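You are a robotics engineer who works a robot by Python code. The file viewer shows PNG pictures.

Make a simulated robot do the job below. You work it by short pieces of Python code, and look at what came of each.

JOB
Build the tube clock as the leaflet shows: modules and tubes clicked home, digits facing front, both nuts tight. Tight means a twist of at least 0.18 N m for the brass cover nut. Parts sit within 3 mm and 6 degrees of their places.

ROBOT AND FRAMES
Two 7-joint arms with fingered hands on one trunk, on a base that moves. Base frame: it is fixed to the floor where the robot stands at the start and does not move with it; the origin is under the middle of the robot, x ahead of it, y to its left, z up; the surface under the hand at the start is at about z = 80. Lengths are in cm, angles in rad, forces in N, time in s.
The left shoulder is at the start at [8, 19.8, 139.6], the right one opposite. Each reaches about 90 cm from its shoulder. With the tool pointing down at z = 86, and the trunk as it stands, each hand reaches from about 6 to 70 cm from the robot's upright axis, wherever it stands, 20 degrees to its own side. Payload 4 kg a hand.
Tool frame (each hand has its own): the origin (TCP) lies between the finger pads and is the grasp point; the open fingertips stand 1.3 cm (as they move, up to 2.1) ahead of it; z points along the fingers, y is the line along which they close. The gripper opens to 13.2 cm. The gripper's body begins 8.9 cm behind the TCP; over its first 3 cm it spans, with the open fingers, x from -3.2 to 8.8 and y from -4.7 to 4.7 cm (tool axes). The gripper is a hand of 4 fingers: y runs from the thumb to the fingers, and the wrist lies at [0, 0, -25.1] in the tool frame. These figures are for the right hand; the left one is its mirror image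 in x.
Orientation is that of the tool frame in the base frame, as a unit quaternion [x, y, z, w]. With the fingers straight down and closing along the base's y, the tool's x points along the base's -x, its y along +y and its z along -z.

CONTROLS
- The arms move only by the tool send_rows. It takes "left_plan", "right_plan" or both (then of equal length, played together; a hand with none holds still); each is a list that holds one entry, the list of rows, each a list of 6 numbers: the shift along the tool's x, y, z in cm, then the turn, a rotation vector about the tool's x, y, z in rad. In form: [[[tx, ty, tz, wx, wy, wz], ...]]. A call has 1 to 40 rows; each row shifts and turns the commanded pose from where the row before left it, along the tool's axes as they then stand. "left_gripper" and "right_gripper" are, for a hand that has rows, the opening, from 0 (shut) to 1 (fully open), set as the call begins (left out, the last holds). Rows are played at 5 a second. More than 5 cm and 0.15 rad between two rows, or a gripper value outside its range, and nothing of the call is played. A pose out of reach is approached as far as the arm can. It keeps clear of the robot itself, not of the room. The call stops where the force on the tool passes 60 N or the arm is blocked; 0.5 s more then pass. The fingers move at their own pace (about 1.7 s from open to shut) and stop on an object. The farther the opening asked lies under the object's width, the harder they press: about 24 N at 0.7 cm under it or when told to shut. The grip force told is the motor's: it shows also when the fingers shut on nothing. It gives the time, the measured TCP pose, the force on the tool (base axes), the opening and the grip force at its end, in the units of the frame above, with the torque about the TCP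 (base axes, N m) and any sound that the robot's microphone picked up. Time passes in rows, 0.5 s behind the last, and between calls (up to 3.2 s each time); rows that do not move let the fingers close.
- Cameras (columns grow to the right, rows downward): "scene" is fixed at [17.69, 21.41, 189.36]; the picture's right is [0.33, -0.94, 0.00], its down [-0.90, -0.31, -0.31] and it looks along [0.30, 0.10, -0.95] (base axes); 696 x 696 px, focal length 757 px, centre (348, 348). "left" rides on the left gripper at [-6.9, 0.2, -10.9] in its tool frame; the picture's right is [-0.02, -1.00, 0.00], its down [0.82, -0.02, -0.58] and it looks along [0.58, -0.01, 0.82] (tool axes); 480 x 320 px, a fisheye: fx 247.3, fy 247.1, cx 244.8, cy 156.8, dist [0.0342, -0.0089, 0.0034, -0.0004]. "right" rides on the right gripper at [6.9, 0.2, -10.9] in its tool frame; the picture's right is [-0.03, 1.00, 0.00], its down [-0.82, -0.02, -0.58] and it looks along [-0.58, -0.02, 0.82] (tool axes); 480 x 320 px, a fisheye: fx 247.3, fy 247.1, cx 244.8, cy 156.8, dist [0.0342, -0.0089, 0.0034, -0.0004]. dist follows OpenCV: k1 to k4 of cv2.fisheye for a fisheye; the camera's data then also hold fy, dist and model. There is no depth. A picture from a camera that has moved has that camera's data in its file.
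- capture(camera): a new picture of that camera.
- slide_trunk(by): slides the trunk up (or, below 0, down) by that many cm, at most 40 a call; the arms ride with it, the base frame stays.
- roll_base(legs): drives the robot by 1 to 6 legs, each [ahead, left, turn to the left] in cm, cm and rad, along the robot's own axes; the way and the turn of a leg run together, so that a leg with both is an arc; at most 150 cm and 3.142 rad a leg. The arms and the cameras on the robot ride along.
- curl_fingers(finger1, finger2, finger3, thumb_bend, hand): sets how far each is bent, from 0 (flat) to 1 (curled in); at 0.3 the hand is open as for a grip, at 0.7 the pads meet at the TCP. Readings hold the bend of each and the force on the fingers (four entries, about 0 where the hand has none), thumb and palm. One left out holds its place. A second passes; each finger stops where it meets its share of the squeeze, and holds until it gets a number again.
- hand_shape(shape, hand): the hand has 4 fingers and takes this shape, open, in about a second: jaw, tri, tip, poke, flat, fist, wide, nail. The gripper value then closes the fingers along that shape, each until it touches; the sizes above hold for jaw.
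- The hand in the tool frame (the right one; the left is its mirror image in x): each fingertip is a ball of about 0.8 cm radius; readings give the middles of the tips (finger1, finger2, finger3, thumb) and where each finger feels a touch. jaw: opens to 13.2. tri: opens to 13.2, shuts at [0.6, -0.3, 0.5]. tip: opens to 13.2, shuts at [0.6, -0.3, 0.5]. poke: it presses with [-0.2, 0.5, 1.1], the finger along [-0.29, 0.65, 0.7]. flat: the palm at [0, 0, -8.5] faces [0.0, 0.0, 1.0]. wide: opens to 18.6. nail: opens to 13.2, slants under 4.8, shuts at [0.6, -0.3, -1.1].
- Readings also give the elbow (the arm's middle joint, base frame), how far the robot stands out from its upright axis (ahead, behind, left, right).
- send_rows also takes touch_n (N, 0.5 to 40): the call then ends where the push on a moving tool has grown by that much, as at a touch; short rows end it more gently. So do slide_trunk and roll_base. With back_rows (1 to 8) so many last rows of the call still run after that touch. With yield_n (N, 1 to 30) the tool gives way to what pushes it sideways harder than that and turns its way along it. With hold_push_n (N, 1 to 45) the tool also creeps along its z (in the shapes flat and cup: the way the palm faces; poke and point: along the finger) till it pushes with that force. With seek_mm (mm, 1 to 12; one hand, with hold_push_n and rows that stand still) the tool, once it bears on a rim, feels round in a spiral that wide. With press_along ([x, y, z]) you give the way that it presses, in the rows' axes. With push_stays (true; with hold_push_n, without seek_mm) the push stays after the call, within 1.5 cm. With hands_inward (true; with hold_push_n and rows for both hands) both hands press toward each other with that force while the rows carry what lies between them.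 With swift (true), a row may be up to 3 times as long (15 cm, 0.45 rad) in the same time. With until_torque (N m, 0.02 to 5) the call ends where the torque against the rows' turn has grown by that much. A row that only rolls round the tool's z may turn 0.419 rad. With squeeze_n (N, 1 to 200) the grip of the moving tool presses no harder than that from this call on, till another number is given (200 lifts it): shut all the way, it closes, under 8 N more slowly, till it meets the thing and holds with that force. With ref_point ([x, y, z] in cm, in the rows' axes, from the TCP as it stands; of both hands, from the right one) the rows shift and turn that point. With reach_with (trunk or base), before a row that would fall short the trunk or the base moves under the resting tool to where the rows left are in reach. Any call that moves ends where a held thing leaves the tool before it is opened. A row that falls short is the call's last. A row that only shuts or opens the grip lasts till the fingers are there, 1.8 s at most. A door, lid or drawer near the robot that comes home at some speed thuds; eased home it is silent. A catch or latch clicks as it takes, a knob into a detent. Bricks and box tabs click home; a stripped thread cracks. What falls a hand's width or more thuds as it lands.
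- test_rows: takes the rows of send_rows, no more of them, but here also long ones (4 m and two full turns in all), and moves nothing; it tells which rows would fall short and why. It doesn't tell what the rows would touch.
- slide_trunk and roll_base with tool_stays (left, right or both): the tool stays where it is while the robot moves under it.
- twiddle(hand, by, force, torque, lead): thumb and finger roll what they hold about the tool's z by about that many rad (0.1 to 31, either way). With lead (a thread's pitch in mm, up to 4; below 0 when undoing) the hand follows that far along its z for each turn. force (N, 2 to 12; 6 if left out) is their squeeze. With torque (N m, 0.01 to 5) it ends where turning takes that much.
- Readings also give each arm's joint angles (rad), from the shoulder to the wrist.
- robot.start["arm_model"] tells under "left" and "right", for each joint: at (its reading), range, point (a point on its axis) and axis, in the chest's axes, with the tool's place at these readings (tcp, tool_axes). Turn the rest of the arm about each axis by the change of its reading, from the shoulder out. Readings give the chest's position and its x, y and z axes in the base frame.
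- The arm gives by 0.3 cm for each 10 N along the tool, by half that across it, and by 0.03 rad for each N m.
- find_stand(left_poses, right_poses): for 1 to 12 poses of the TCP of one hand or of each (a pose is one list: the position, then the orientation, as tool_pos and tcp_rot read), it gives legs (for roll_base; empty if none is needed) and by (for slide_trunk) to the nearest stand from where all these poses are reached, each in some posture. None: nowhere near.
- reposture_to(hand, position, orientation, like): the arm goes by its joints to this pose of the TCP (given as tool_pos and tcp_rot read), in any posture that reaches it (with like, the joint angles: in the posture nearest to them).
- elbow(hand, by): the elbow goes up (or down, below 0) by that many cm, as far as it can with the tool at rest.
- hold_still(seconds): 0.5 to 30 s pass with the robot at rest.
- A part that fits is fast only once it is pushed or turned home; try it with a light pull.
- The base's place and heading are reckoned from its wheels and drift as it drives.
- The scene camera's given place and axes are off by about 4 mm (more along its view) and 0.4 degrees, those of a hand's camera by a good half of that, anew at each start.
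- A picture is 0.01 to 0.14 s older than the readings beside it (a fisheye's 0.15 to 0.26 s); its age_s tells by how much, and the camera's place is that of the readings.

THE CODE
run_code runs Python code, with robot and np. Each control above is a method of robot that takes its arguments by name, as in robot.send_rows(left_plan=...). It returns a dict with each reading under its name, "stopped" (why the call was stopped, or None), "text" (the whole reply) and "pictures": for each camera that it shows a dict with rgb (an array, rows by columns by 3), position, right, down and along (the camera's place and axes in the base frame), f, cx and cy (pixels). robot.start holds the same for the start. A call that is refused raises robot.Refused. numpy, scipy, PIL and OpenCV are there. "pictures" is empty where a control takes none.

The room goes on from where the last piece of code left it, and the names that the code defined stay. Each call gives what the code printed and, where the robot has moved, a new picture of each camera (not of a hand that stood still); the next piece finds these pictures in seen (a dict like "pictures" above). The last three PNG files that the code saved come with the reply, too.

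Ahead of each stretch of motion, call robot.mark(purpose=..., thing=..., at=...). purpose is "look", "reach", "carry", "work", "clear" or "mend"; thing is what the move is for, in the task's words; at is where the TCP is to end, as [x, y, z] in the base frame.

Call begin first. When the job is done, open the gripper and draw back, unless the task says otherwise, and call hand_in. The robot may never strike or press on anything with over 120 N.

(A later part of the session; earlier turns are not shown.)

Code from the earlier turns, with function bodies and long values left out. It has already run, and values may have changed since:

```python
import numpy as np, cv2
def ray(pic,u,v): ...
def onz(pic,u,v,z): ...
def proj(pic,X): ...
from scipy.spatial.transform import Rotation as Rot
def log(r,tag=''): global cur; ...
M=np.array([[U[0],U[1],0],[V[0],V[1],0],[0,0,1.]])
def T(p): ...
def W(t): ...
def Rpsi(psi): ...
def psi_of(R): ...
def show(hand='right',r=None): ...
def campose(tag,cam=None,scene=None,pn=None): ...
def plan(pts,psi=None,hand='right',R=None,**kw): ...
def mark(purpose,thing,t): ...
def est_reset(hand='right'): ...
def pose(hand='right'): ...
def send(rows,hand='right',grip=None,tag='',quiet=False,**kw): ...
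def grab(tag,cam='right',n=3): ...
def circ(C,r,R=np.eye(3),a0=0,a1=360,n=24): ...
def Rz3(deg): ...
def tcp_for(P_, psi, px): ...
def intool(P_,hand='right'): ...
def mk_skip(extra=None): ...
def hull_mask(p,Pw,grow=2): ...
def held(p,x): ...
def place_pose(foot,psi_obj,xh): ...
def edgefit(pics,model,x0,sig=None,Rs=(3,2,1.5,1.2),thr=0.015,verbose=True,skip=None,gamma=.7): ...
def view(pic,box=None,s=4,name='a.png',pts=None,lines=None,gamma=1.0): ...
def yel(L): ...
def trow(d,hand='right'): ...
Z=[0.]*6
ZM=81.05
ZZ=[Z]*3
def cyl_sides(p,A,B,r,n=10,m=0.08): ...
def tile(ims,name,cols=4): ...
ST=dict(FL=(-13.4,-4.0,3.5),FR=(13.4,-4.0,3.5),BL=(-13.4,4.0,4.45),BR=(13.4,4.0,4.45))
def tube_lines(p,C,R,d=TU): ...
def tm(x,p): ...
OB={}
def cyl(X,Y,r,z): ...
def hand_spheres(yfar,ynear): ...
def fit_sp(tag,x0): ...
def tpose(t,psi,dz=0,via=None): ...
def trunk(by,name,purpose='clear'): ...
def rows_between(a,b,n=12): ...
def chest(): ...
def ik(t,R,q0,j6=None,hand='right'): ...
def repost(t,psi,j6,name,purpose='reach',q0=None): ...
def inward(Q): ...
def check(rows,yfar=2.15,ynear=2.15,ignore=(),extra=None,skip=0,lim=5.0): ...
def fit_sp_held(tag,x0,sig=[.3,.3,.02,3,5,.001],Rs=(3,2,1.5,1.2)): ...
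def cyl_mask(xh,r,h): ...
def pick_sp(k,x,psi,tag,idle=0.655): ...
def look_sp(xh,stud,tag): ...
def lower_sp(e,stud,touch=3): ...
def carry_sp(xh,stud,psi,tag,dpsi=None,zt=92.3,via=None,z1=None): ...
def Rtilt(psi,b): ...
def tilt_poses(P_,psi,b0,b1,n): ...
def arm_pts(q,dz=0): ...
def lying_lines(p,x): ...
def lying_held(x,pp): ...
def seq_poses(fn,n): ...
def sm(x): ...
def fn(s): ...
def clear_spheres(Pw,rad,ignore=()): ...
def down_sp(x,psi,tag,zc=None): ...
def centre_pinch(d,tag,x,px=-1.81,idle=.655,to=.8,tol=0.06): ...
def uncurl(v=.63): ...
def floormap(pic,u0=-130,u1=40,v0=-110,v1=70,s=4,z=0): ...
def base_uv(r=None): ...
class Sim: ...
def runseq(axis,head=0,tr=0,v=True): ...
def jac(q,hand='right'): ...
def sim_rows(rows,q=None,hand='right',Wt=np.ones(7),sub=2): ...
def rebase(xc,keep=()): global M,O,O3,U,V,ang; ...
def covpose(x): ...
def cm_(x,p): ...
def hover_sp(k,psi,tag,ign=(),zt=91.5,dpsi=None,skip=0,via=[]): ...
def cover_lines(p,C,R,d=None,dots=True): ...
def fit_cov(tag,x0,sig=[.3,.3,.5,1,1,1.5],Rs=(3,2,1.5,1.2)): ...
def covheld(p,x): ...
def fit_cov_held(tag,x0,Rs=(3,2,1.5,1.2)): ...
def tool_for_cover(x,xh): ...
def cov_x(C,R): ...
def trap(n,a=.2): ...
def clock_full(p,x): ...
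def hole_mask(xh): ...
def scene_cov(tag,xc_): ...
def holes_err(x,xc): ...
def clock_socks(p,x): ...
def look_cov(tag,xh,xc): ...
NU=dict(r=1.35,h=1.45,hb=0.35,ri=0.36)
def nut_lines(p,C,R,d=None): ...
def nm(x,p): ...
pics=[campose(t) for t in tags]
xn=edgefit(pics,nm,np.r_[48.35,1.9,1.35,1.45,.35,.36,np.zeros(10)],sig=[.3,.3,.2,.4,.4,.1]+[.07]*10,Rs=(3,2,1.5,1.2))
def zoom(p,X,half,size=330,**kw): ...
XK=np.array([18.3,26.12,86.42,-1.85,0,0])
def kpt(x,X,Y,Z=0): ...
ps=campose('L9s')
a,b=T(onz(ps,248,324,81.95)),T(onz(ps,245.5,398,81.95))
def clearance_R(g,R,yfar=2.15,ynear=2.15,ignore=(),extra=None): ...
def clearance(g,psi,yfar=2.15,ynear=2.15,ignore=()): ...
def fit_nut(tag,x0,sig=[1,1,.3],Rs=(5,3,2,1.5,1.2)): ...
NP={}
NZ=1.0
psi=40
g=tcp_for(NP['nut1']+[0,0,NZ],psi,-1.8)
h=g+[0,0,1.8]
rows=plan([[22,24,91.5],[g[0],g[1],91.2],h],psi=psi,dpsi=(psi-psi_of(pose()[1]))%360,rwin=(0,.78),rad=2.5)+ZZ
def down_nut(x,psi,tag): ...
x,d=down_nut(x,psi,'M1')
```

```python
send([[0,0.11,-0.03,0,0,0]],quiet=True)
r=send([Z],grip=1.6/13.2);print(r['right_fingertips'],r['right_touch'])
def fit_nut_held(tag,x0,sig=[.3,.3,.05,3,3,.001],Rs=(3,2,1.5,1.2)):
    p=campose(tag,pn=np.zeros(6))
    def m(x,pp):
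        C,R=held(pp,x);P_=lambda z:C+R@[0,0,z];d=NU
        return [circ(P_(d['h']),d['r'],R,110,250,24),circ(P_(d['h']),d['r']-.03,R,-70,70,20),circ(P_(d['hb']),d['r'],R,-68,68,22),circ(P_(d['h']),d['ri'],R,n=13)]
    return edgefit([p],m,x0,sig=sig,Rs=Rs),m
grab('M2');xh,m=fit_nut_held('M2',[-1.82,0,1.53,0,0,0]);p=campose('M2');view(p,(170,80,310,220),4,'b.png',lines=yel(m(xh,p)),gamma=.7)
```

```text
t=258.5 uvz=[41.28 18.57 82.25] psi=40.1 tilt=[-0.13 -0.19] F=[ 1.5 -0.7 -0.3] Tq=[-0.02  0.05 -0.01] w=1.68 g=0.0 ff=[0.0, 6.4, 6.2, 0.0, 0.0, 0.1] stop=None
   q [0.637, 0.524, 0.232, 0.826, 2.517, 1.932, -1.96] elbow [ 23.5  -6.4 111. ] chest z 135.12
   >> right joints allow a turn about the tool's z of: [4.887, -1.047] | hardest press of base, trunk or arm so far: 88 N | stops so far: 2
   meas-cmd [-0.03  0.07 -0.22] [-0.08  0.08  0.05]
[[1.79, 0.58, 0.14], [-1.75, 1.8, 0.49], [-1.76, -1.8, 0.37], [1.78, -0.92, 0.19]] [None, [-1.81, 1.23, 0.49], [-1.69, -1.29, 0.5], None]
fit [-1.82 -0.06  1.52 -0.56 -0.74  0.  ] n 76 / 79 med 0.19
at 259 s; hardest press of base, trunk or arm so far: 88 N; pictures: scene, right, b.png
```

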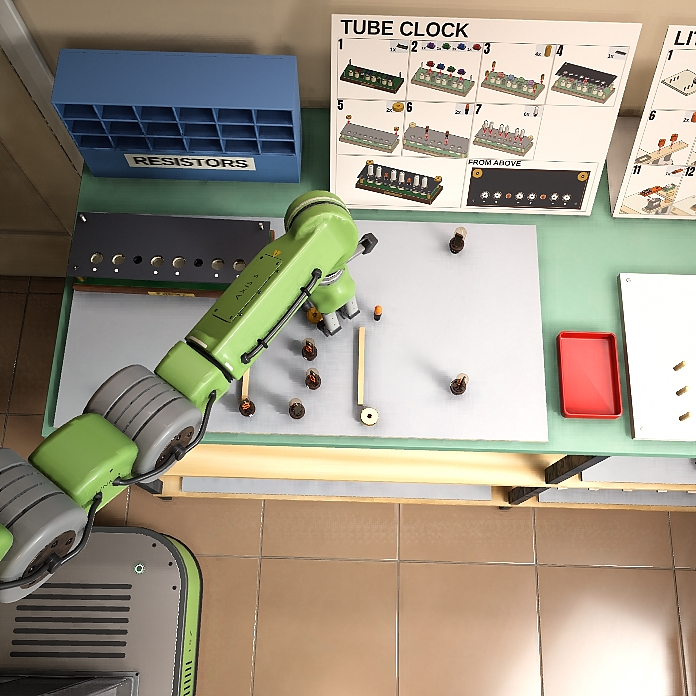

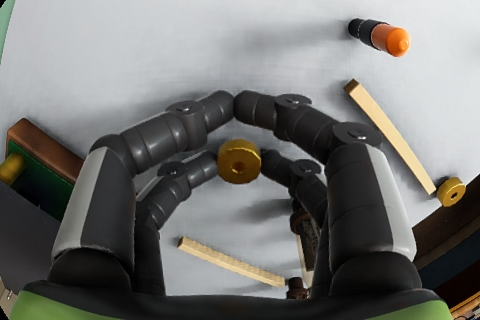

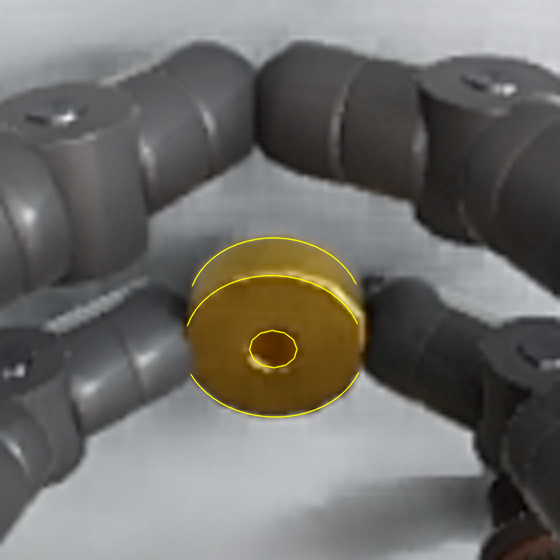

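```python
OB.pop('nut1',None)
ZS=4.45-2.62-0.36   # stud top above the cover's top face
def stud2(p,S,top=True):
    S=np.array(S,float);B=S-[0,0,ZS]
    return [circ(W(S),.2,n=13)]+cyl_sides(p,W(B+[0,0,.1]),W(S-[0,0,.15]),.28,8)
def nut_mask(xh): return cyl_mask(xh,1.32,1.36)
def fit_cov2(tag,x0,mask=None,sig=[.3,.3,.3,.5,.25,.25],Rs=(3,2,1.5,1.2)):
    p=campose(tag);return edgefit([p],lambda x,pp:cover_lines(pp,*covpose(x)),x0,sig=sig,Rs=Rs,skip=mk_skip(mask))
def look_nut(tag,xh,stud,xk):
    grab(tag);p=campose(tag);xh,m=fit_nut_held(tag,xh,Rs=(2,1.5,1.2));xk=fit_cov2(tag,xk,nut_mask(xh));X,Y,_=ST[stud]
    S0=kpt(xk,X,Y,ZS);C,R=held(p,xh)
    s=edgefit([p],lambda x,pp:stud2(pp,x),S0,sig=[.1,.1,.03],Rs=(2,1.5,1.2),skip=mk_skip(nut_mask(xh)))
    print('foot - hole axis',(T(C)-S0).round(2),' foot - stud fit',(T(C)-s).round(2))
    view(p,None,2,'a.png',gamma=.6,lines=cover_lines(p,*covpose(xk)));view(p,(195,85,285,195),7,'b.png',gamma=.6,lines=yel(m(xh,p))+stud2(p,s)+[(circ(W(kpt(xk,X,Y,0)),.36),(255,0,255))])
    return xh,xk,T(C)-S0,T(C)-s
def carry_nut(xh,stud,psi,tag,via=[],dpsi=None,zt=91.5):
    X,Y,_=ST[stud];h,_=place_pose(kpt(XK,X,Y,ZS+1.6),psi,list(xh[:5])+[0]);p0=T(pose()[0])
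    rows=plan([[p0[0],p0[1],zt]]+via+[[h[0],h[1],max(zt,h[2]+.3)],h],psi=psi,dpsi=dpsi,rwin=(.25,.9),rad=2.5,v1=.4)+ZZ
    if not check(rows,1.8,.8,extra=[[xh[0],xh[1],xh[2]-1.3,1.3]],ignore=['stud'+stud]):return None
    mark('carry','brass nut',h);send(rows);return look_nut(tag,xh,stud,XK)
out=carry_nut(xh,'BR',40,'M3',zt=91.2)
```

```text
rows 14 clearance (2.28, 't3', 0) inward -0.0 -0.0 j2 min 0.46 j6 max 2.27 j7 -2.12 -1.74 | every row is in reach
t=261.9 uvz=[33.26 30.88 91.14] psi=40.1 tilt=[-0.13 -0.19] F=[-0.6  0.9 -0.8] Tq=[ 0.01 -0.01  0.01] w=1.65 g=0.0 ff=[0.0, 8.7, 8.5, 0.0, 0.0, 0.0] stop=None
   q [0.407, 0.887, 0.126, 0.599, 2.496, 1.974, -1.751] elbow [ 21.4   2.7 118.8] chest z 135.22
   >> right joints allow a turn about the tool's z of: [4.712, -1.222] | hardest press of base, trunk or arm so far: 88 N | stops so far: 2
   meas-cmd [0.01 0.07 0.13] [-0.19  0.13  0.09]
fit [-1.69 -0.    1.51 -1.27 -0.22  0.  ] n 77 / 79 med 0.22
fit [18.34 26.19 86.5  -2.12  0.02 -0.11] n 198 / 386 med 0.17
numpy/_core/fromnumeric.py:3860: RuntimeWarning: Mean of empty slice.
  return _methods._mean(a, axis=axis, dtype=dtype,
numpy/_core/_methods.py:144: RuntimeWarning: invalid value encountered in scalar divide
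  ret = ret.dtype.type(ret / rcount)
fit [31.88 29.69 88.  ] n 0 / 29 med nan
foot - hole axis [0.08 0.04 1.53]  foot - stud fit [0.08 0.04 1.53]
at 262 s; hardest press of base, trunk or arm so far: 88 N; pictures: scene, right, a.png, b.png
```

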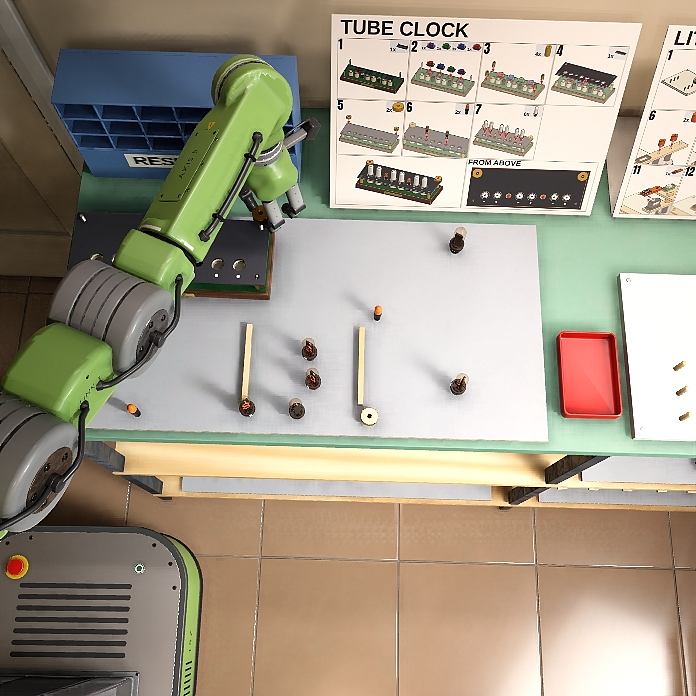

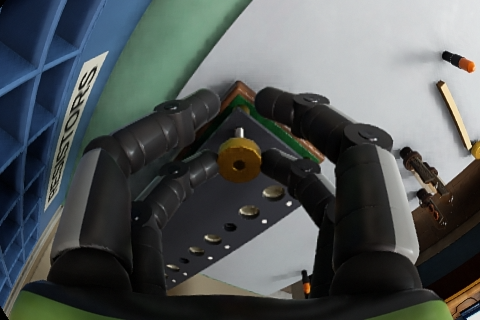

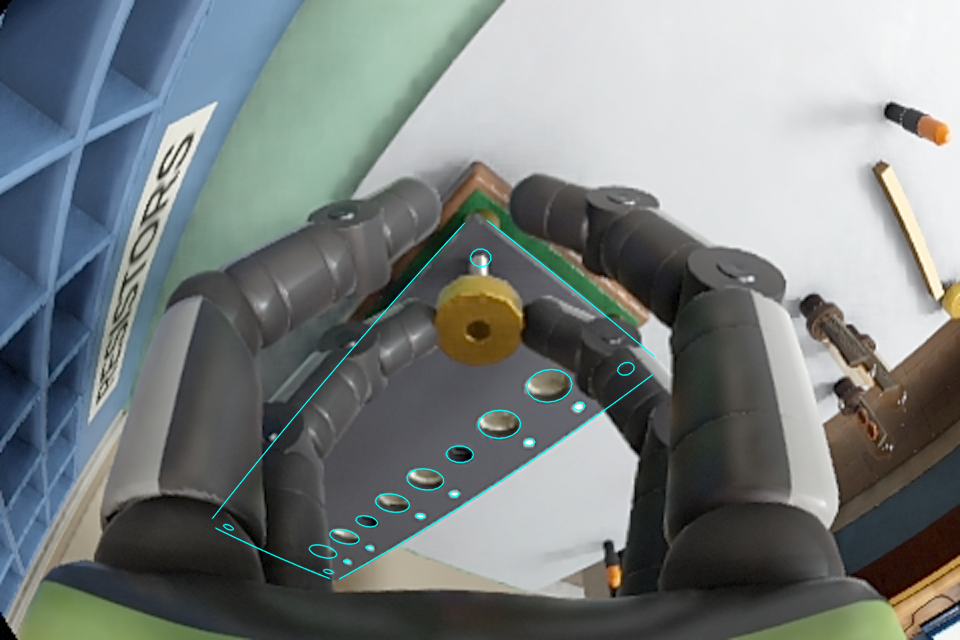

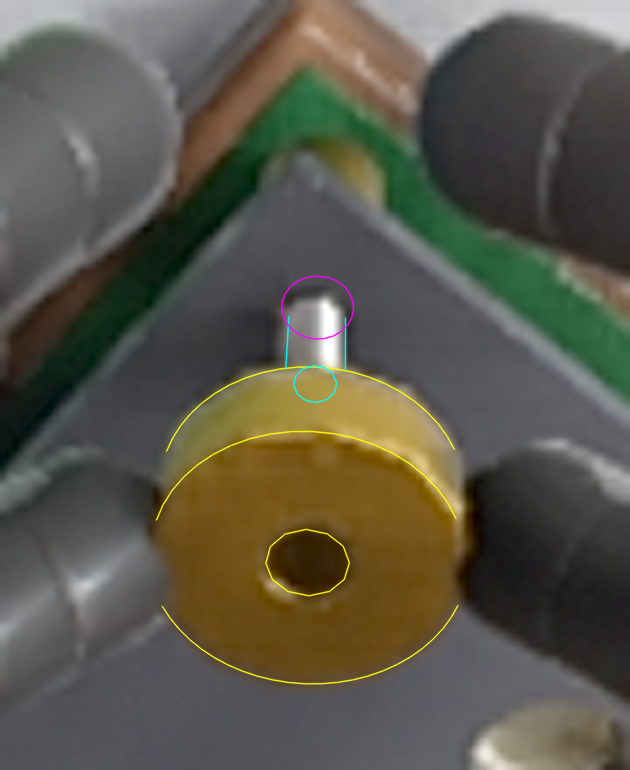

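```python
xh,xk,e,_=out;e=e+[.04,.02,0]
def step_to(e,zleft,name,n=3):
    d=-np.array(e)+[0,0,zleft];mark('carry',name,T(pose()[0])+d)
    fs=np.diff(np.r_[0,np.minimum(1,np.linspace(0,1,n+1)[1:]*1.5)]);fz=np.diff(np.r_[0,sm(np.linspace(0,1,n+1)[1:])])
    return send([trow([d[0]*a,d[1]*a,d[2]*b]) for a,b in zip(fs,fz)]+ZZ)
step_to(e,.3,'brass nut',4)
out=look_nut('M4',xh,'BR',xk)
```

```text
t=263.5 uvz=[33.01 30.7  89.71] psi=40.1 tilt=[-0.1  -0.35] F=[-0.1 -0.6 -0.5] Tq=[ 0.04 -0.02  0.  ] w=1.7 g=0.1 ff=[0.0, 11.3, 11.2, 0.0, 0.1, 0.0] stop=None
   q [0.403, 0.885, 0.103, 0.595, 2.517, 1.932, -1.726] elbow [ 21.3   2.3 118.4] chest z 135.22
   >> right joints allow a turn about the tool's z of: [4.712, -1.222] | hardest press of base, trunk or arm so far: 88 N | stops so far: 2
   meas-cmd [-0.12 -0.06 -0.1 ] [-0.31  0.07  0.07]
fit [-1.72  0.03  1.5  -0.52 -1.11  0.  ] n 77 / 79 med 0.25
fit [18.46 26.26 86.56 -2.13  0.02 -0.13] n 171 / 386 med 0.19
fit [32.   29.76 88.06] n 0 / 29 med nan
foot - hole axis [-0.18 -0.15  0.23]  foot - stud fit [-0.18 -0.15  0.23]
at 264 s; hardest press of base, trunk or arm so far: 88 N; pictures: scene, right, a.png, b.png
```

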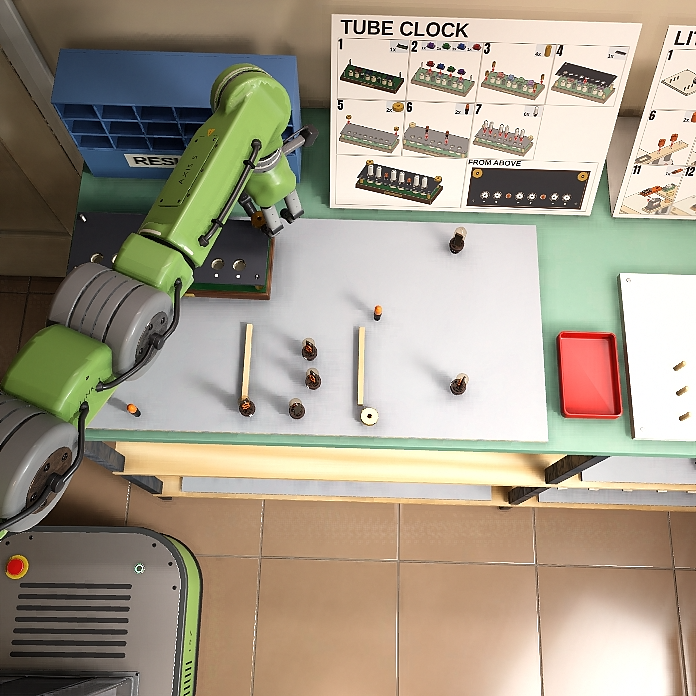

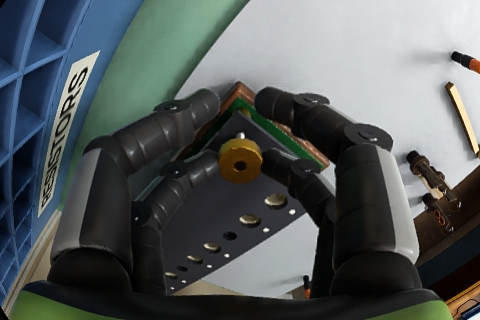

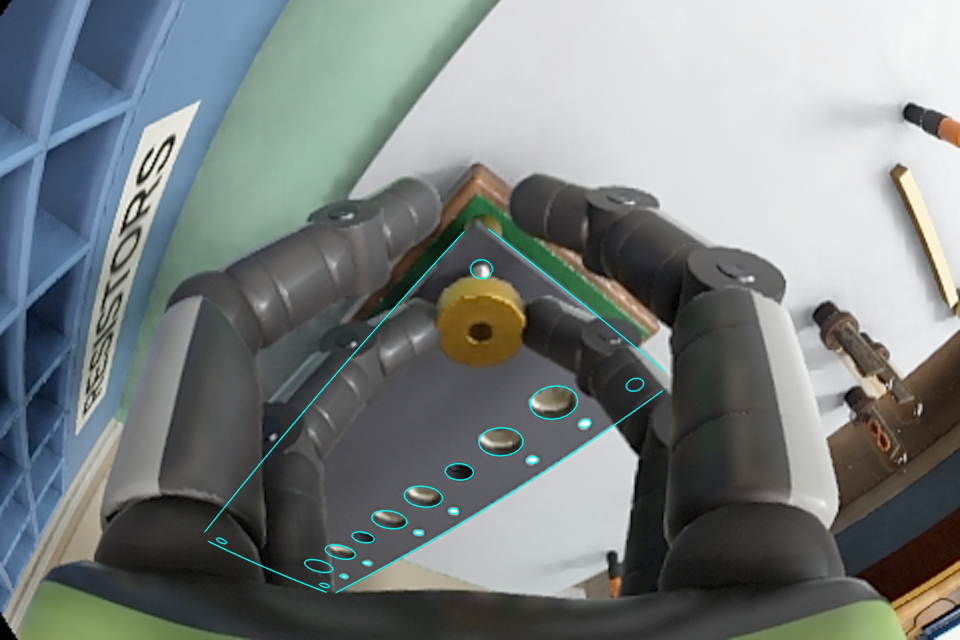

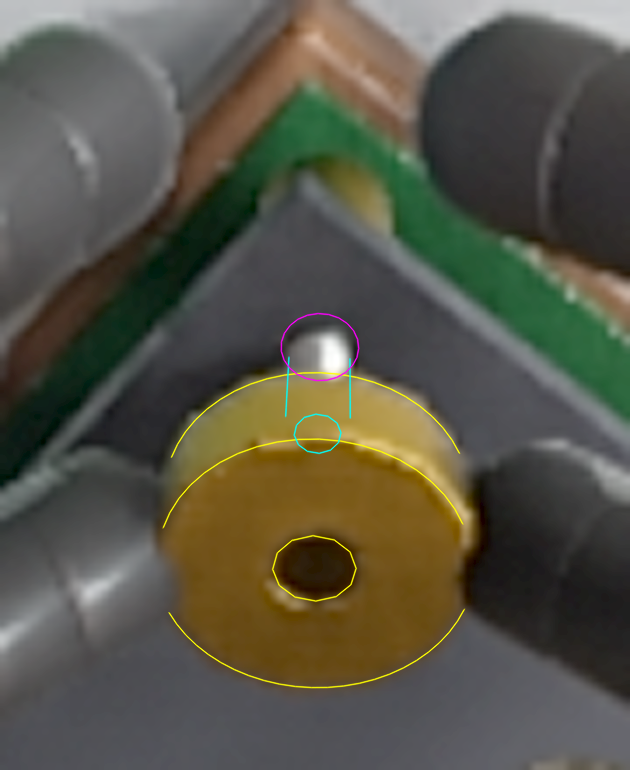

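```python
xh,xk,e,_=out;SO=np.array([-.05,-.04,0]);e=e-SO
mark('carry','brass nut',T(pose()[0])-[e[0],e[1],.1])
send([trow([-e[0]*.9,-e[1]*.9,-.08])]+ZZ,quiet=True)
out=look_nut('M5',xh,'BR',xk);xh,xk,e,_=out;e=e-SO;print('e',e.round(2))
if np.hypot(e[0],e[1])<.09:
    z0=T(pose()[0])[2]-e[2]
    mark('carry','brass nut',T(pose()[0])-[0,0,e[2]+ZS])
    r=send([trow([-e[0]*.5,-e[1]*.5,-.1])]+[trow([0,0,-.15])]*4+[trow([0,0,-.2])]*6+ZZ,touch_n=3)
    print('foot below stud top',(z0-T(r['right_tool_pos'])[2]).round(2))
    out=look_nut('M6',xh,'BR',xk)
```

```text
fit [-1.72  0.03  1.49 -0.41 -0.88  0.  ] n 77 / 79 med 0.25
fit [18.44 26.3  86.62 -2.09  0.02 -0.12] n 169 / 386 med 0.19
fit [31.97 29.81 88.12] n 0 / 29 med nan
foot - hole axis [-0.04 -0.1   0.09]  foot - stud fit [-0.04 -0.1   0.09]
e [ 0.01 -0.06  0.09]
t=266.4 uvz=[33.28 30.85 89.23] psi=40.1 tilt=[-0.19 -0.29] F=[-0.8  0.1  0.8] Tq=[-0.03  0.02  0.02] w=1.69 g=0.1 ff=[0.0, 15.1, 14.6, 0.0, 0.0, 0.1] stop=stopped in row 7 (right hand): the force on the tool changed by as much as was asked; the commanded pose now lies on the row's line, as far along as the tool got
   q [0.405, 0.92, 0.068, 0.564, 2.539, 1.888, -1.705] elbow [ 21.6   2.8 118.7] chest z 135.22
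   >> right joints allow a turn about the tool's z of: [4.712, -1.396] | hardest press of base, trunk or arm so far: 88 N | stops so far: 2 | stopped in row 7 (right hand): the force on the tool changed by as much as was asked; the commanded pose now lies on the row's line, as far along as the tool got
foot below stud top 0.38
fit [-1.74 -0.02  1.46 -1.53  0.56  0.  ] n 78 / 79 med 0.27
fit [18.35 26.15 86.53 -1.82  0.03 -0.16] n 169 / 386 med 0.16
fit [31.86 29.73 88.04] n 0 / 29 med nan
foot - hole axis [ 0.07  0.01 -0.27]  foot - stud fit [ 0.07  0.01 -0.27]
at 266 s; hardest press of base, trunk or arm so far: 88 N; pictures: scene, right, a.png, b.png
```

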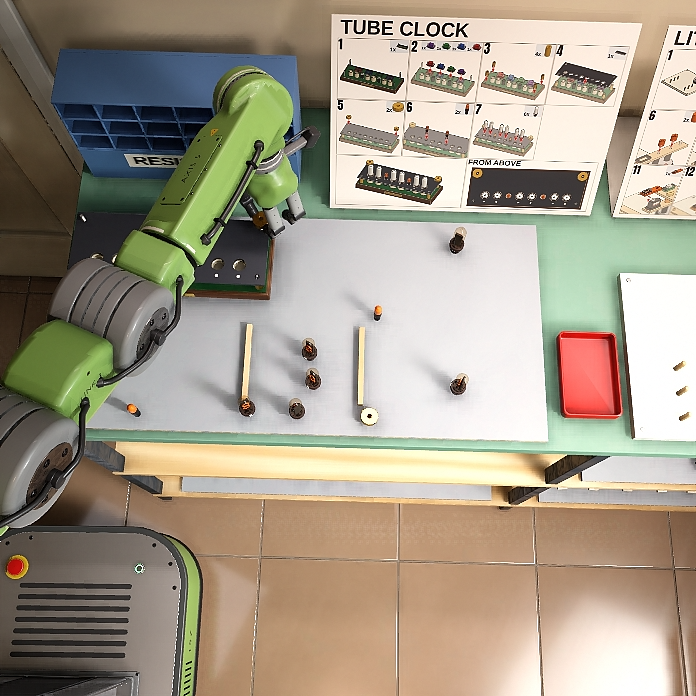

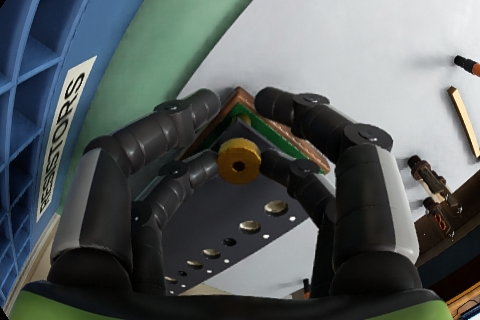

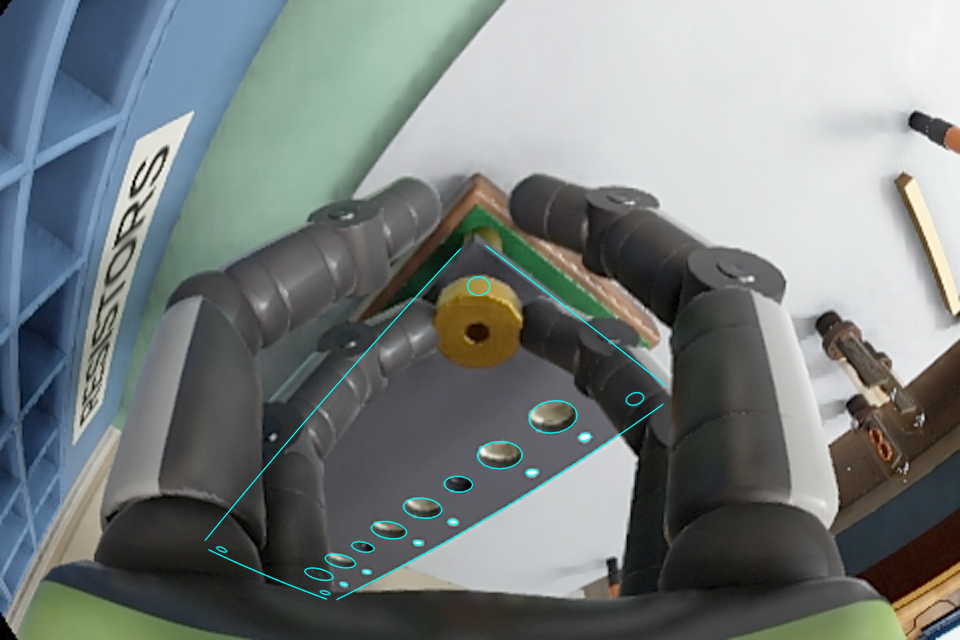

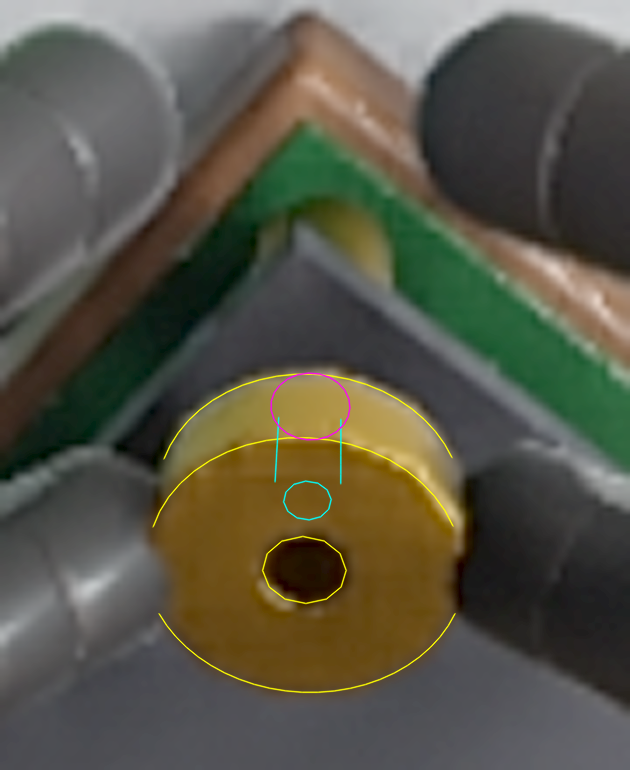

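```python
xh,xk,e,_=out
def nut_state(r,xh):
    p=np.array(r['right_tool_pos']);R=Rot.from_quat(r['right_tcp_rot']).as_matrix();F=np.array(r['right_wrist_force']);Tq=np.array(r['right_torque'])
    d=R@np.array(xh[:3])/100;tz=(Tq-np.cross(d,F))[2];print('   nut foot',T(p+100*d).round(2),'F',(M@F).round(1),'torque about stud',round(tz,3),r['right_fingertips']);return tz
def turn(a,xh,step=.15,push=3,until=.2,ramp=True,**kw):
    n=int(np.ceil(abs(a)/step));w=np.ones(n+2 if ramp and n>3 else n)
    if len(w)>n:w[0]=w[-1]=.4;w[1]=w[-2]=.75
    w=w/w.sum()*a;rows=[[0,0,0,0,0,float(t)] for t in w]
    k=dict(ref_point=[float(xh[0]),float(xh[1]),0.0],**kw)
    if push:k['hold_push_n']=push
    if until:k['until_torque']=until
    r=log(robot.send_rows(right_plan=[rows],**k));show();est_reset('right');nut_state(r,xh);return r
p_,R_=pose();S_=p_+R_@xh[:3];mark('work','brass nut',T(S_)-M@Rz3(-103)@R_@xh[:3])
r=turn(1.8,xh,step=.14)
out=look_nut('M7',xh,'BR',xk)
```

```text
t=270.1 uvz=[32.55 28.25 88.25] psi=-63.2 tilt=[-0.35  0.09] F=[-1.6 -0.3  2.5] Tq=[0.02 0.04 0.07] w=1.67 g=0.1 ff=[0.1, 20.6, 18.7, 0.0, 0.0, 0.0] stop=None
   q [0.414, 0.744, 0.087, 0.836, 2.457, 2.049, 0.005] elbow [ 20.4  -0.1 114.3] chest z 135.23
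   >> right joints allow a turn about the tool's z of: [2.967, -2.967] | hardest press of base, trunk or arm so far: 88 N | stops so far: 2
   nut foot [31.77 29.82 86.79] F [-1.6 -0.3  2.5] torque about stud 0.043 [[1.76, 1.55, 0.45], [-1.83, 1.73, 0.56], [-1.82, -1.67, 0.51], [1.76, -1.59, 0.49]]
fit [-1.78  0.01  1.45  0.54  1.14  0.  ] n 78 / 79 med 0.21
fit [18.36 26.31 86.59 -2.1   0.14 -0.02] n 228 / 386 med 0.21
fit [31.9  29.81 88.08] n 0 / 29 med nan
foot - hole axis [-0.18  0.03 -1.27]  foot - stud fit [-0.18  0.03 -1.27]
at 270 s; hardest press of base, trunk or arm so far: 88 N; pictures: scene, right, a.png, b.png
```

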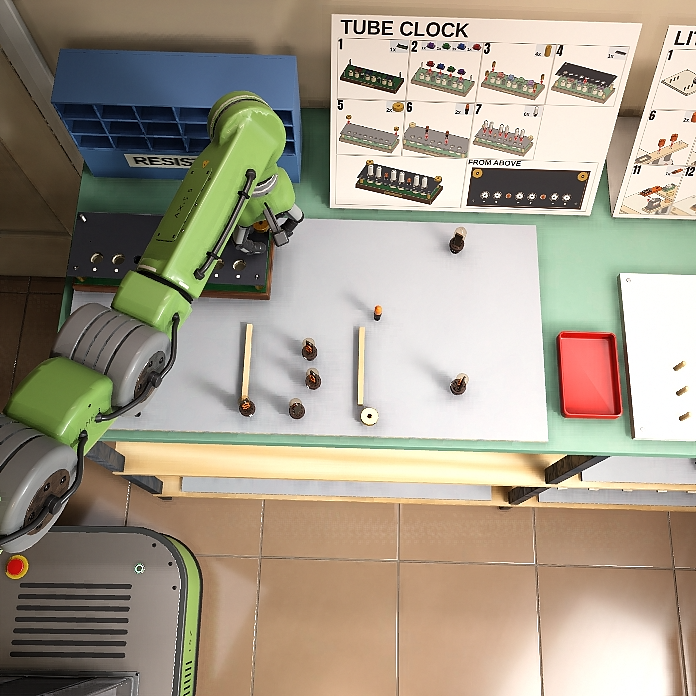

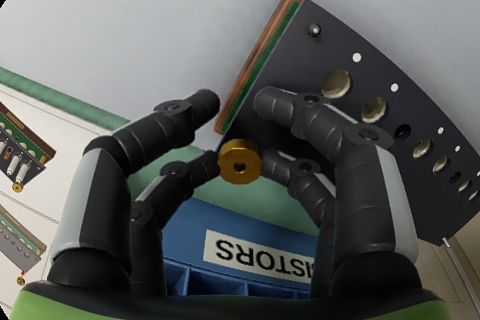

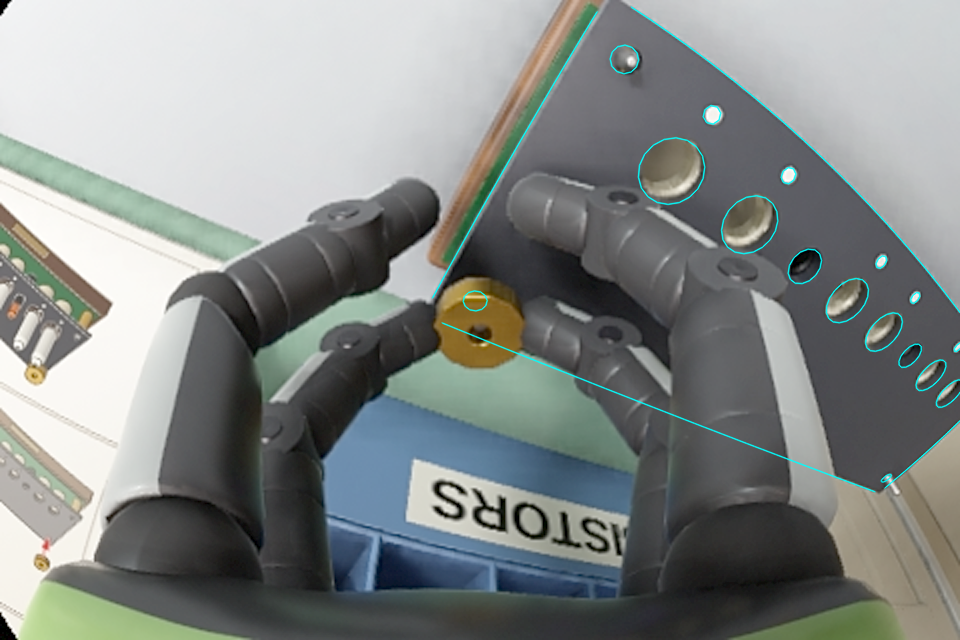

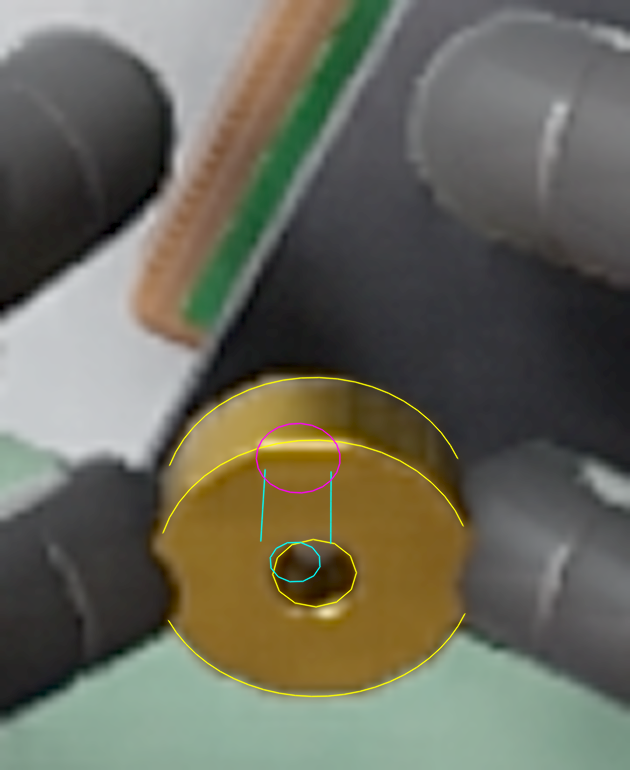

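```python
xh,xk,e,_=out
def mark_turn(a,xh):
    p_,R_=pose();S_=p_+R_@xh[:3];mark('work','brass nut',T(S_)-M@Rz3(-np.degrees(a))@R_@xh[:3])
mark_turn(2.8,xh)
r=turn(2.8,xh,step=.14,until=.11)
out=look_nut('M8',xh,'BR',xk)
```

```text
t=274.9 uvz=[30.63 30.8  88.19] psi=136.3 tilt=[ 0.08 -0.33] F=[ 1.  -1.9  4.1] Tq=[-0.11 -0.08  0.01] w=1.69 g=0.0 ff=[0.1, 21.1, 22.0, 0.0, 0.0, 0.0] stop=None
   q [0.36, 0.923, -0.087, 0.756, 2.506, 1.944, 2.916] elbow [ 19.9   2.2 116.6] chest z 135.23
   >> right joints allow a turn about the tool's z of: [0.0, -5.934] | hardest press of base, trunk or arm so far: 88 N | stops so far: 2
   nut foot [31.93 29.57 86.75] F [ 1.  -1.9  4.1] torque about stud 0.022 [[1.76, 1.55, 0.45], [-1.83, 1.73, 0.56], [-1.82, -1.67, 0.51], [1.76, -1.59, 0.49]]
fit [-1.78  0.    1.46 -0.54 -0.53  0.  ] n 79 / 79 med 0.2
fit [18.32 26.41 86.5  -2.9   0.13 -0.17] n 109 / 386 med 0.19
fit [31.9  29.72 88.01] n 0 / 29 med nan
foot - hole axis [ 0.02 -0.16 -1.28]  foot - stud fit [ 0.02 -0.16 -1.28]
at 275 s; hardest press of base, trunk or arm so far: 88 N; pictures: scene, right, a.png, b.png
```

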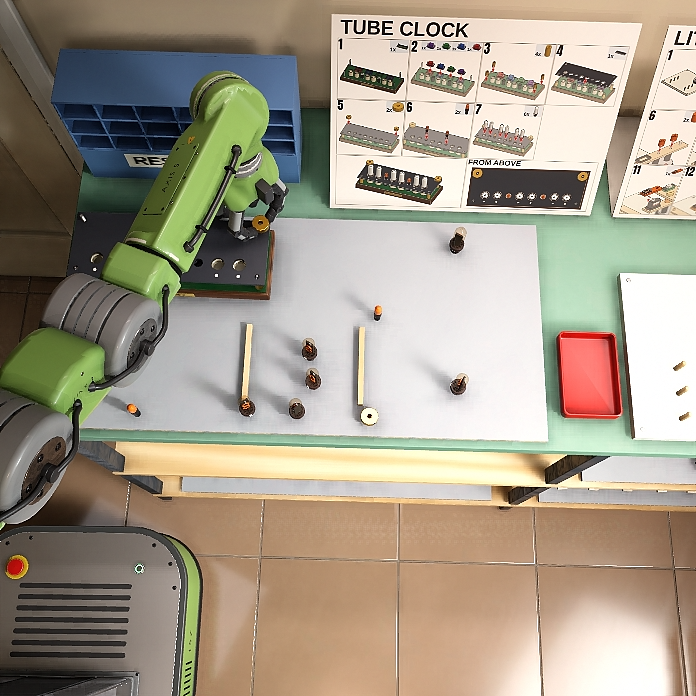

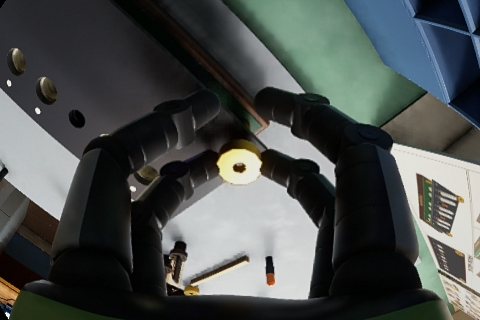

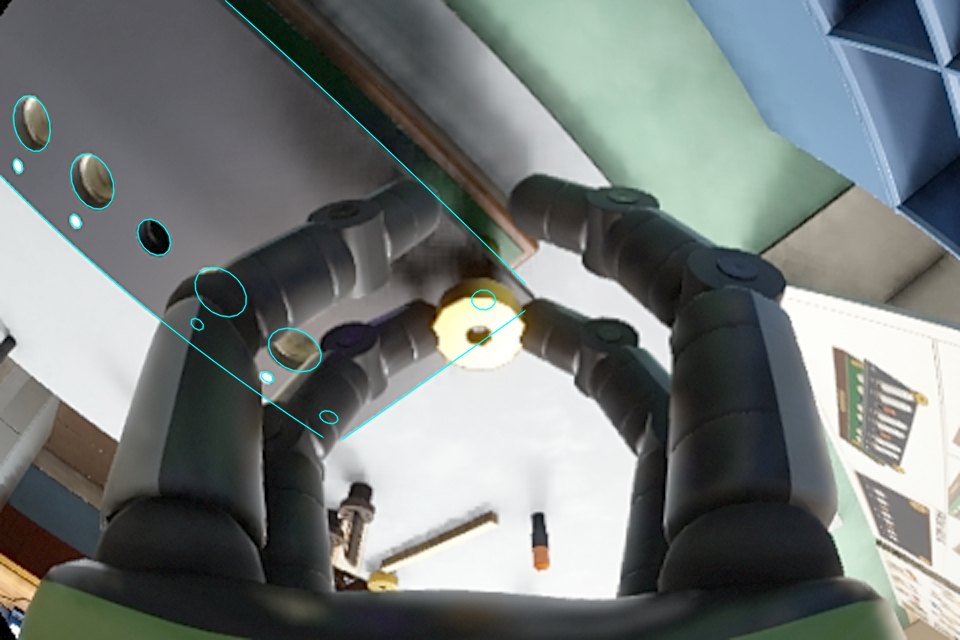

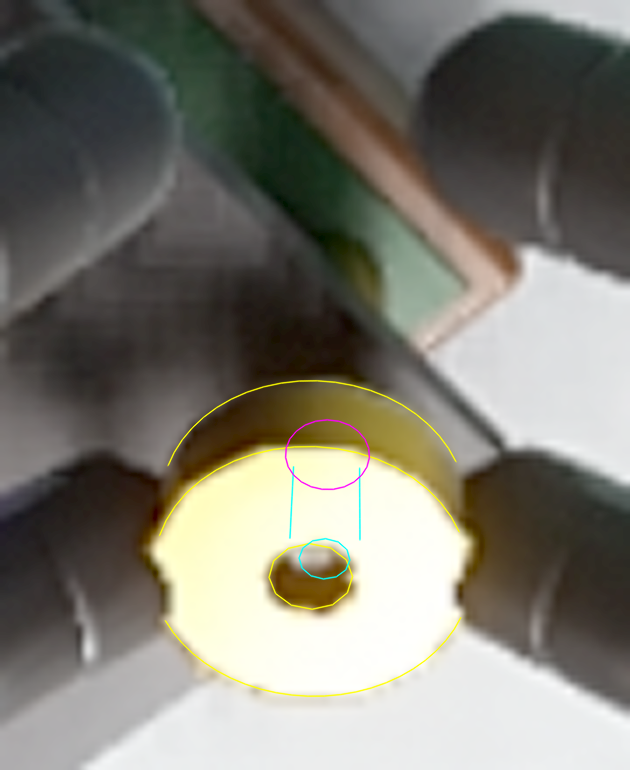

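```python
xh,xk,e,_=out
def swing_back(a,xh,tag,dz=0.0,w=3.9):
    n=int(np.ceil(abs(a)/.33));wt=np.ones(n+2);wt[0]=wt[-1]=.35;wt[1]=wt[-2]=.75;wt=wt/wt.sum()*a
    rows=[Z]+[[0,0,0,0,0,-float(t)] for t in wt]+ZZ
    mark_turn(-a,xh)
    r=log(robot.send_rows(right_plan=[rows],right_gripper=w/13.2,ref_point=[float(xh[0]),float(xh[1]),0.0]));show();est_reset('right')
    return look_free_nut(tag,xh)
def look_free_nut(tag,xh):
    grab(tag);p=campose(tag);x0=T(held(p,xh)[0]);x=fit_nut(tag,x0,sig=[.5,.5,.15]);d=intool(x);print('nut foot in tool',d.round(2))
    view(p,(170,80,310,220),4,'b.png',lines=nut_lines(p,W(x),np.eye(3)),gamma=.7);return x,d
x,d=swing_back(4.62,xh,'M9')
xk=fit_cov2('M9',XK,lambda p:hull_mask(p,np.vstack([circ(W(x),1.35),circ(W(x+[0,0,1.35]),1.35)])));print('foot above cover',(x-kpt(xk,13.4,4)).round(2))
```

```text
Traceback (most recent call last):
  File "code147", line 11, in <module>
    x,d=swing_back(4.62,xh,'M9')
        ~~~~~~~~~~^^^^^^^^^^^^^^
  File "code147", line 6, in swing_back
    r=log(robot.send_rows(right_plan=[rows],right_gripper=w/13.2,ref_point=[float(xh[0]),float(xh[1]),0.0]));show();est_reset('right')
          ~~~~~~~~~~~~~~~^^^^^^^^^^^^^^^^^^^^^^^^^^^^^^^^^^^^^^^^^^^^^^^^^^^^^^^^^^^^^^^^^^^^^^^^^^^^^^^^^^
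Refused: row 3 steps farther than a row can; nothing moved
at 275 s; hardest press of base, trunk or arm so far: 88 N; pictures: scene
```

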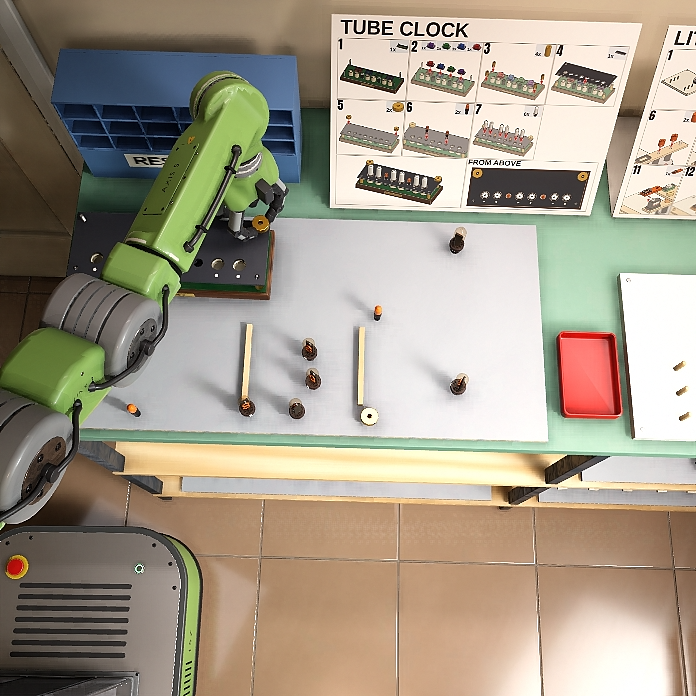

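```python
def swing_back(a,xh,tag,dz=0.0,w=3.9):
    n=int(np.ceil(abs(a)/.28));wt=np.ones(n+2);wt[0]=wt[-1]=.3;wt[1]=wt[-2]=.7;wt=wt/wt.sum()*a
    rows=[Z]+[[0,0,0,0,0,-float(t)] for t in wt]+ZZ
    mark_turn(-a,xh)
    r=log(robot.send_rows(right_plan=[rows],right_gripper=w/13.2,ref_point=[float(xh[0]),float(xh[1]),0.0],swift=True));show();est_reset('right')
    return look_free_nut(tag,xh)
x,d=swing_back(4.62,xh,'M9')
def free_mask(x): return lambda p:hull_mask(p,np.vstack([circ(W(x),1.35),circ(W(x+[0,0,1.35]),1.35)]))
xk=fit_cov2('M9',XK,free_mask(x));print('foot above cover',(x-kpt(xk,13.4,4)).round(2))
```

```text
t=280.9 uvz=[33.01 30.89 88.22] psi=41.3 tilt=[-0.28 -0.22] F=[-0.1  0.1  0.7] Tq=[ 0.01 -0.    0.01] w=3.88 g=0.0 ff=[0.0, 0.1, 0.0, 0.1, 0.0, 0.0] stop=None
   q [0.401, 0.92, 0.12, 0.445, 2.583, 1.796, -1.679] elbow [ 21.6   3.1 119.6] chest z 135.19
   >> right joints allow a turn about the tool's z of: [4.712, -1.396] | hardest press of base, trunk or arm so far: 88 N | stops so far: 2
fit [31.7  29.6  86.93] n 74 / 79 med 0.22
nut foot in tool [-1.83  0.1   1.3 ]
fit [18.28 26.13 86.65 -1.78 -0.   -0.05] n 141 / 386 med 0.15
foot above cover [-0.1  -0.11  0.27]
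at 281 s; hardest press of base, trunk or arm so far: 88 N; pictures: scene, right, b.png
```

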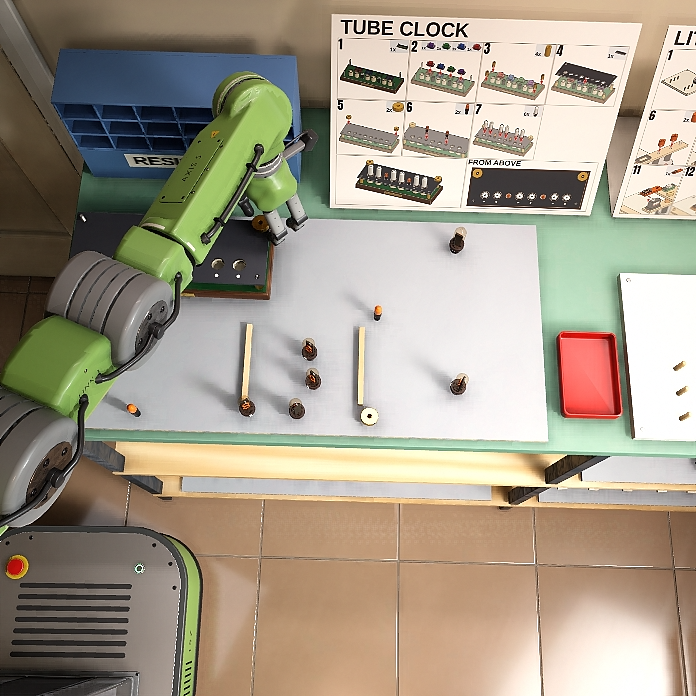

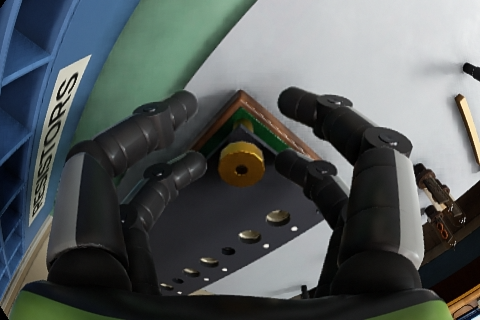

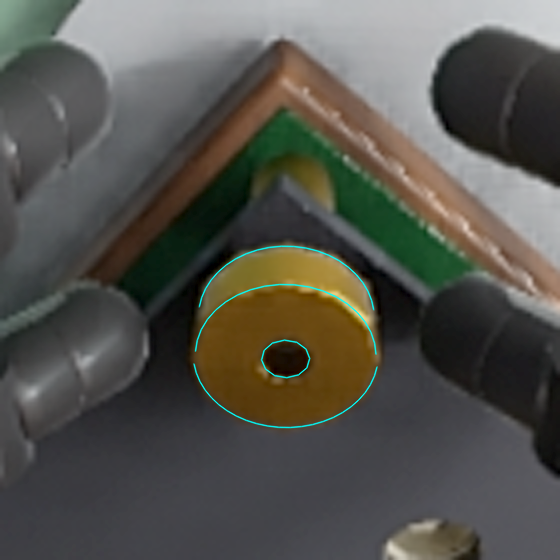

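```python
def stroke(a,d,until=.11,step=.145,push=3):
    mark('work','brass nut',T(pose()[0]))
    sh=[float(d[0]+1.8),float(d[1]),float(np.clip(d[2]-1.42,-.2,.3))]
    if max(map(abs,sh))>.06:send([sh+[0,0,0]],quiet=True)
    r=send([Z],grip=0,quiet=True);print('closed',r['right_finger forces'],(M@np.array(r['right_wrist_force'])).round(1),r['right_fingertips'])
    xh=np.array([-1.8,0,1.42,0,0,0]);mark_turn(a,xh);p0=psi_of(pose()[1])
    r=turn(a,xh,step=step,until=until,push=push);print('turned',((p0-psi_of(pose()[1]))%360).round(1));return r,xh
r,xh=stroke(4.6,d)
out=look_nut('M10',xh,'BR',XK)
```

```text
closed [0.0, 20.7, 20.5, 0.1, 0.0, 0.0] [-0.1  0.  -1.4] [[1.78, 0.7, 0.49], [-1.73, 1.73, 0.47], [-1.83, -1.63, 0.4], [1.85, -0.25, 0.37]]
t=291.5 uvz=[30.37 30.96 88.09] psi=137.4 tilt=[-0.3 -0.2] F=[-0.3  1.7  2. ] Tq=[0.01 0.01 0.02] w=0.31 g=24.0 ff=[0.1, 23.1, 22.0, 0.1, 0.1, 0.1] stop=None
   q [0.361, 0.902, -0.052, 0.737, 2.517, 1.934, 2.899] elbow [ 19.8   1.9 116.4] chest z 135.2
   >> right joints allow a turn about the tool's z of: [0.0, -5.934] | hardest press of base, trunk or arm so far: 88 N | stops so far: 2
   nut foot [31.68 29.73 86.67] F [-0.3  1.7  2. ] torque about stud 0.002 [[1.78, 0.7, 0.49], [-1.79, 1.71, 0.45], [-1.83, -1.63, 0.4], [1.85, -0.25, 0.37]]
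turned 263.8
fit [-1.97 -0.01  1.41  0.2  -0.09  0.  ] n 78 / 79 med 0.2
fit [18.22 26.22 86.7  -1.63 -0.11  0.09] n 110 / 386 med 0.18
fit [31.73 29.84 88.14] n 0 / 29 med nan
foot - hole axis [ 0.08 -0.23 -1.47]  foot - stud fit [ 0.08 -0.23 -1.47]
at 291 s; hardest press of base, trunk or arm so far: 88 N; pictures: scene, right, a.png, b.png
```

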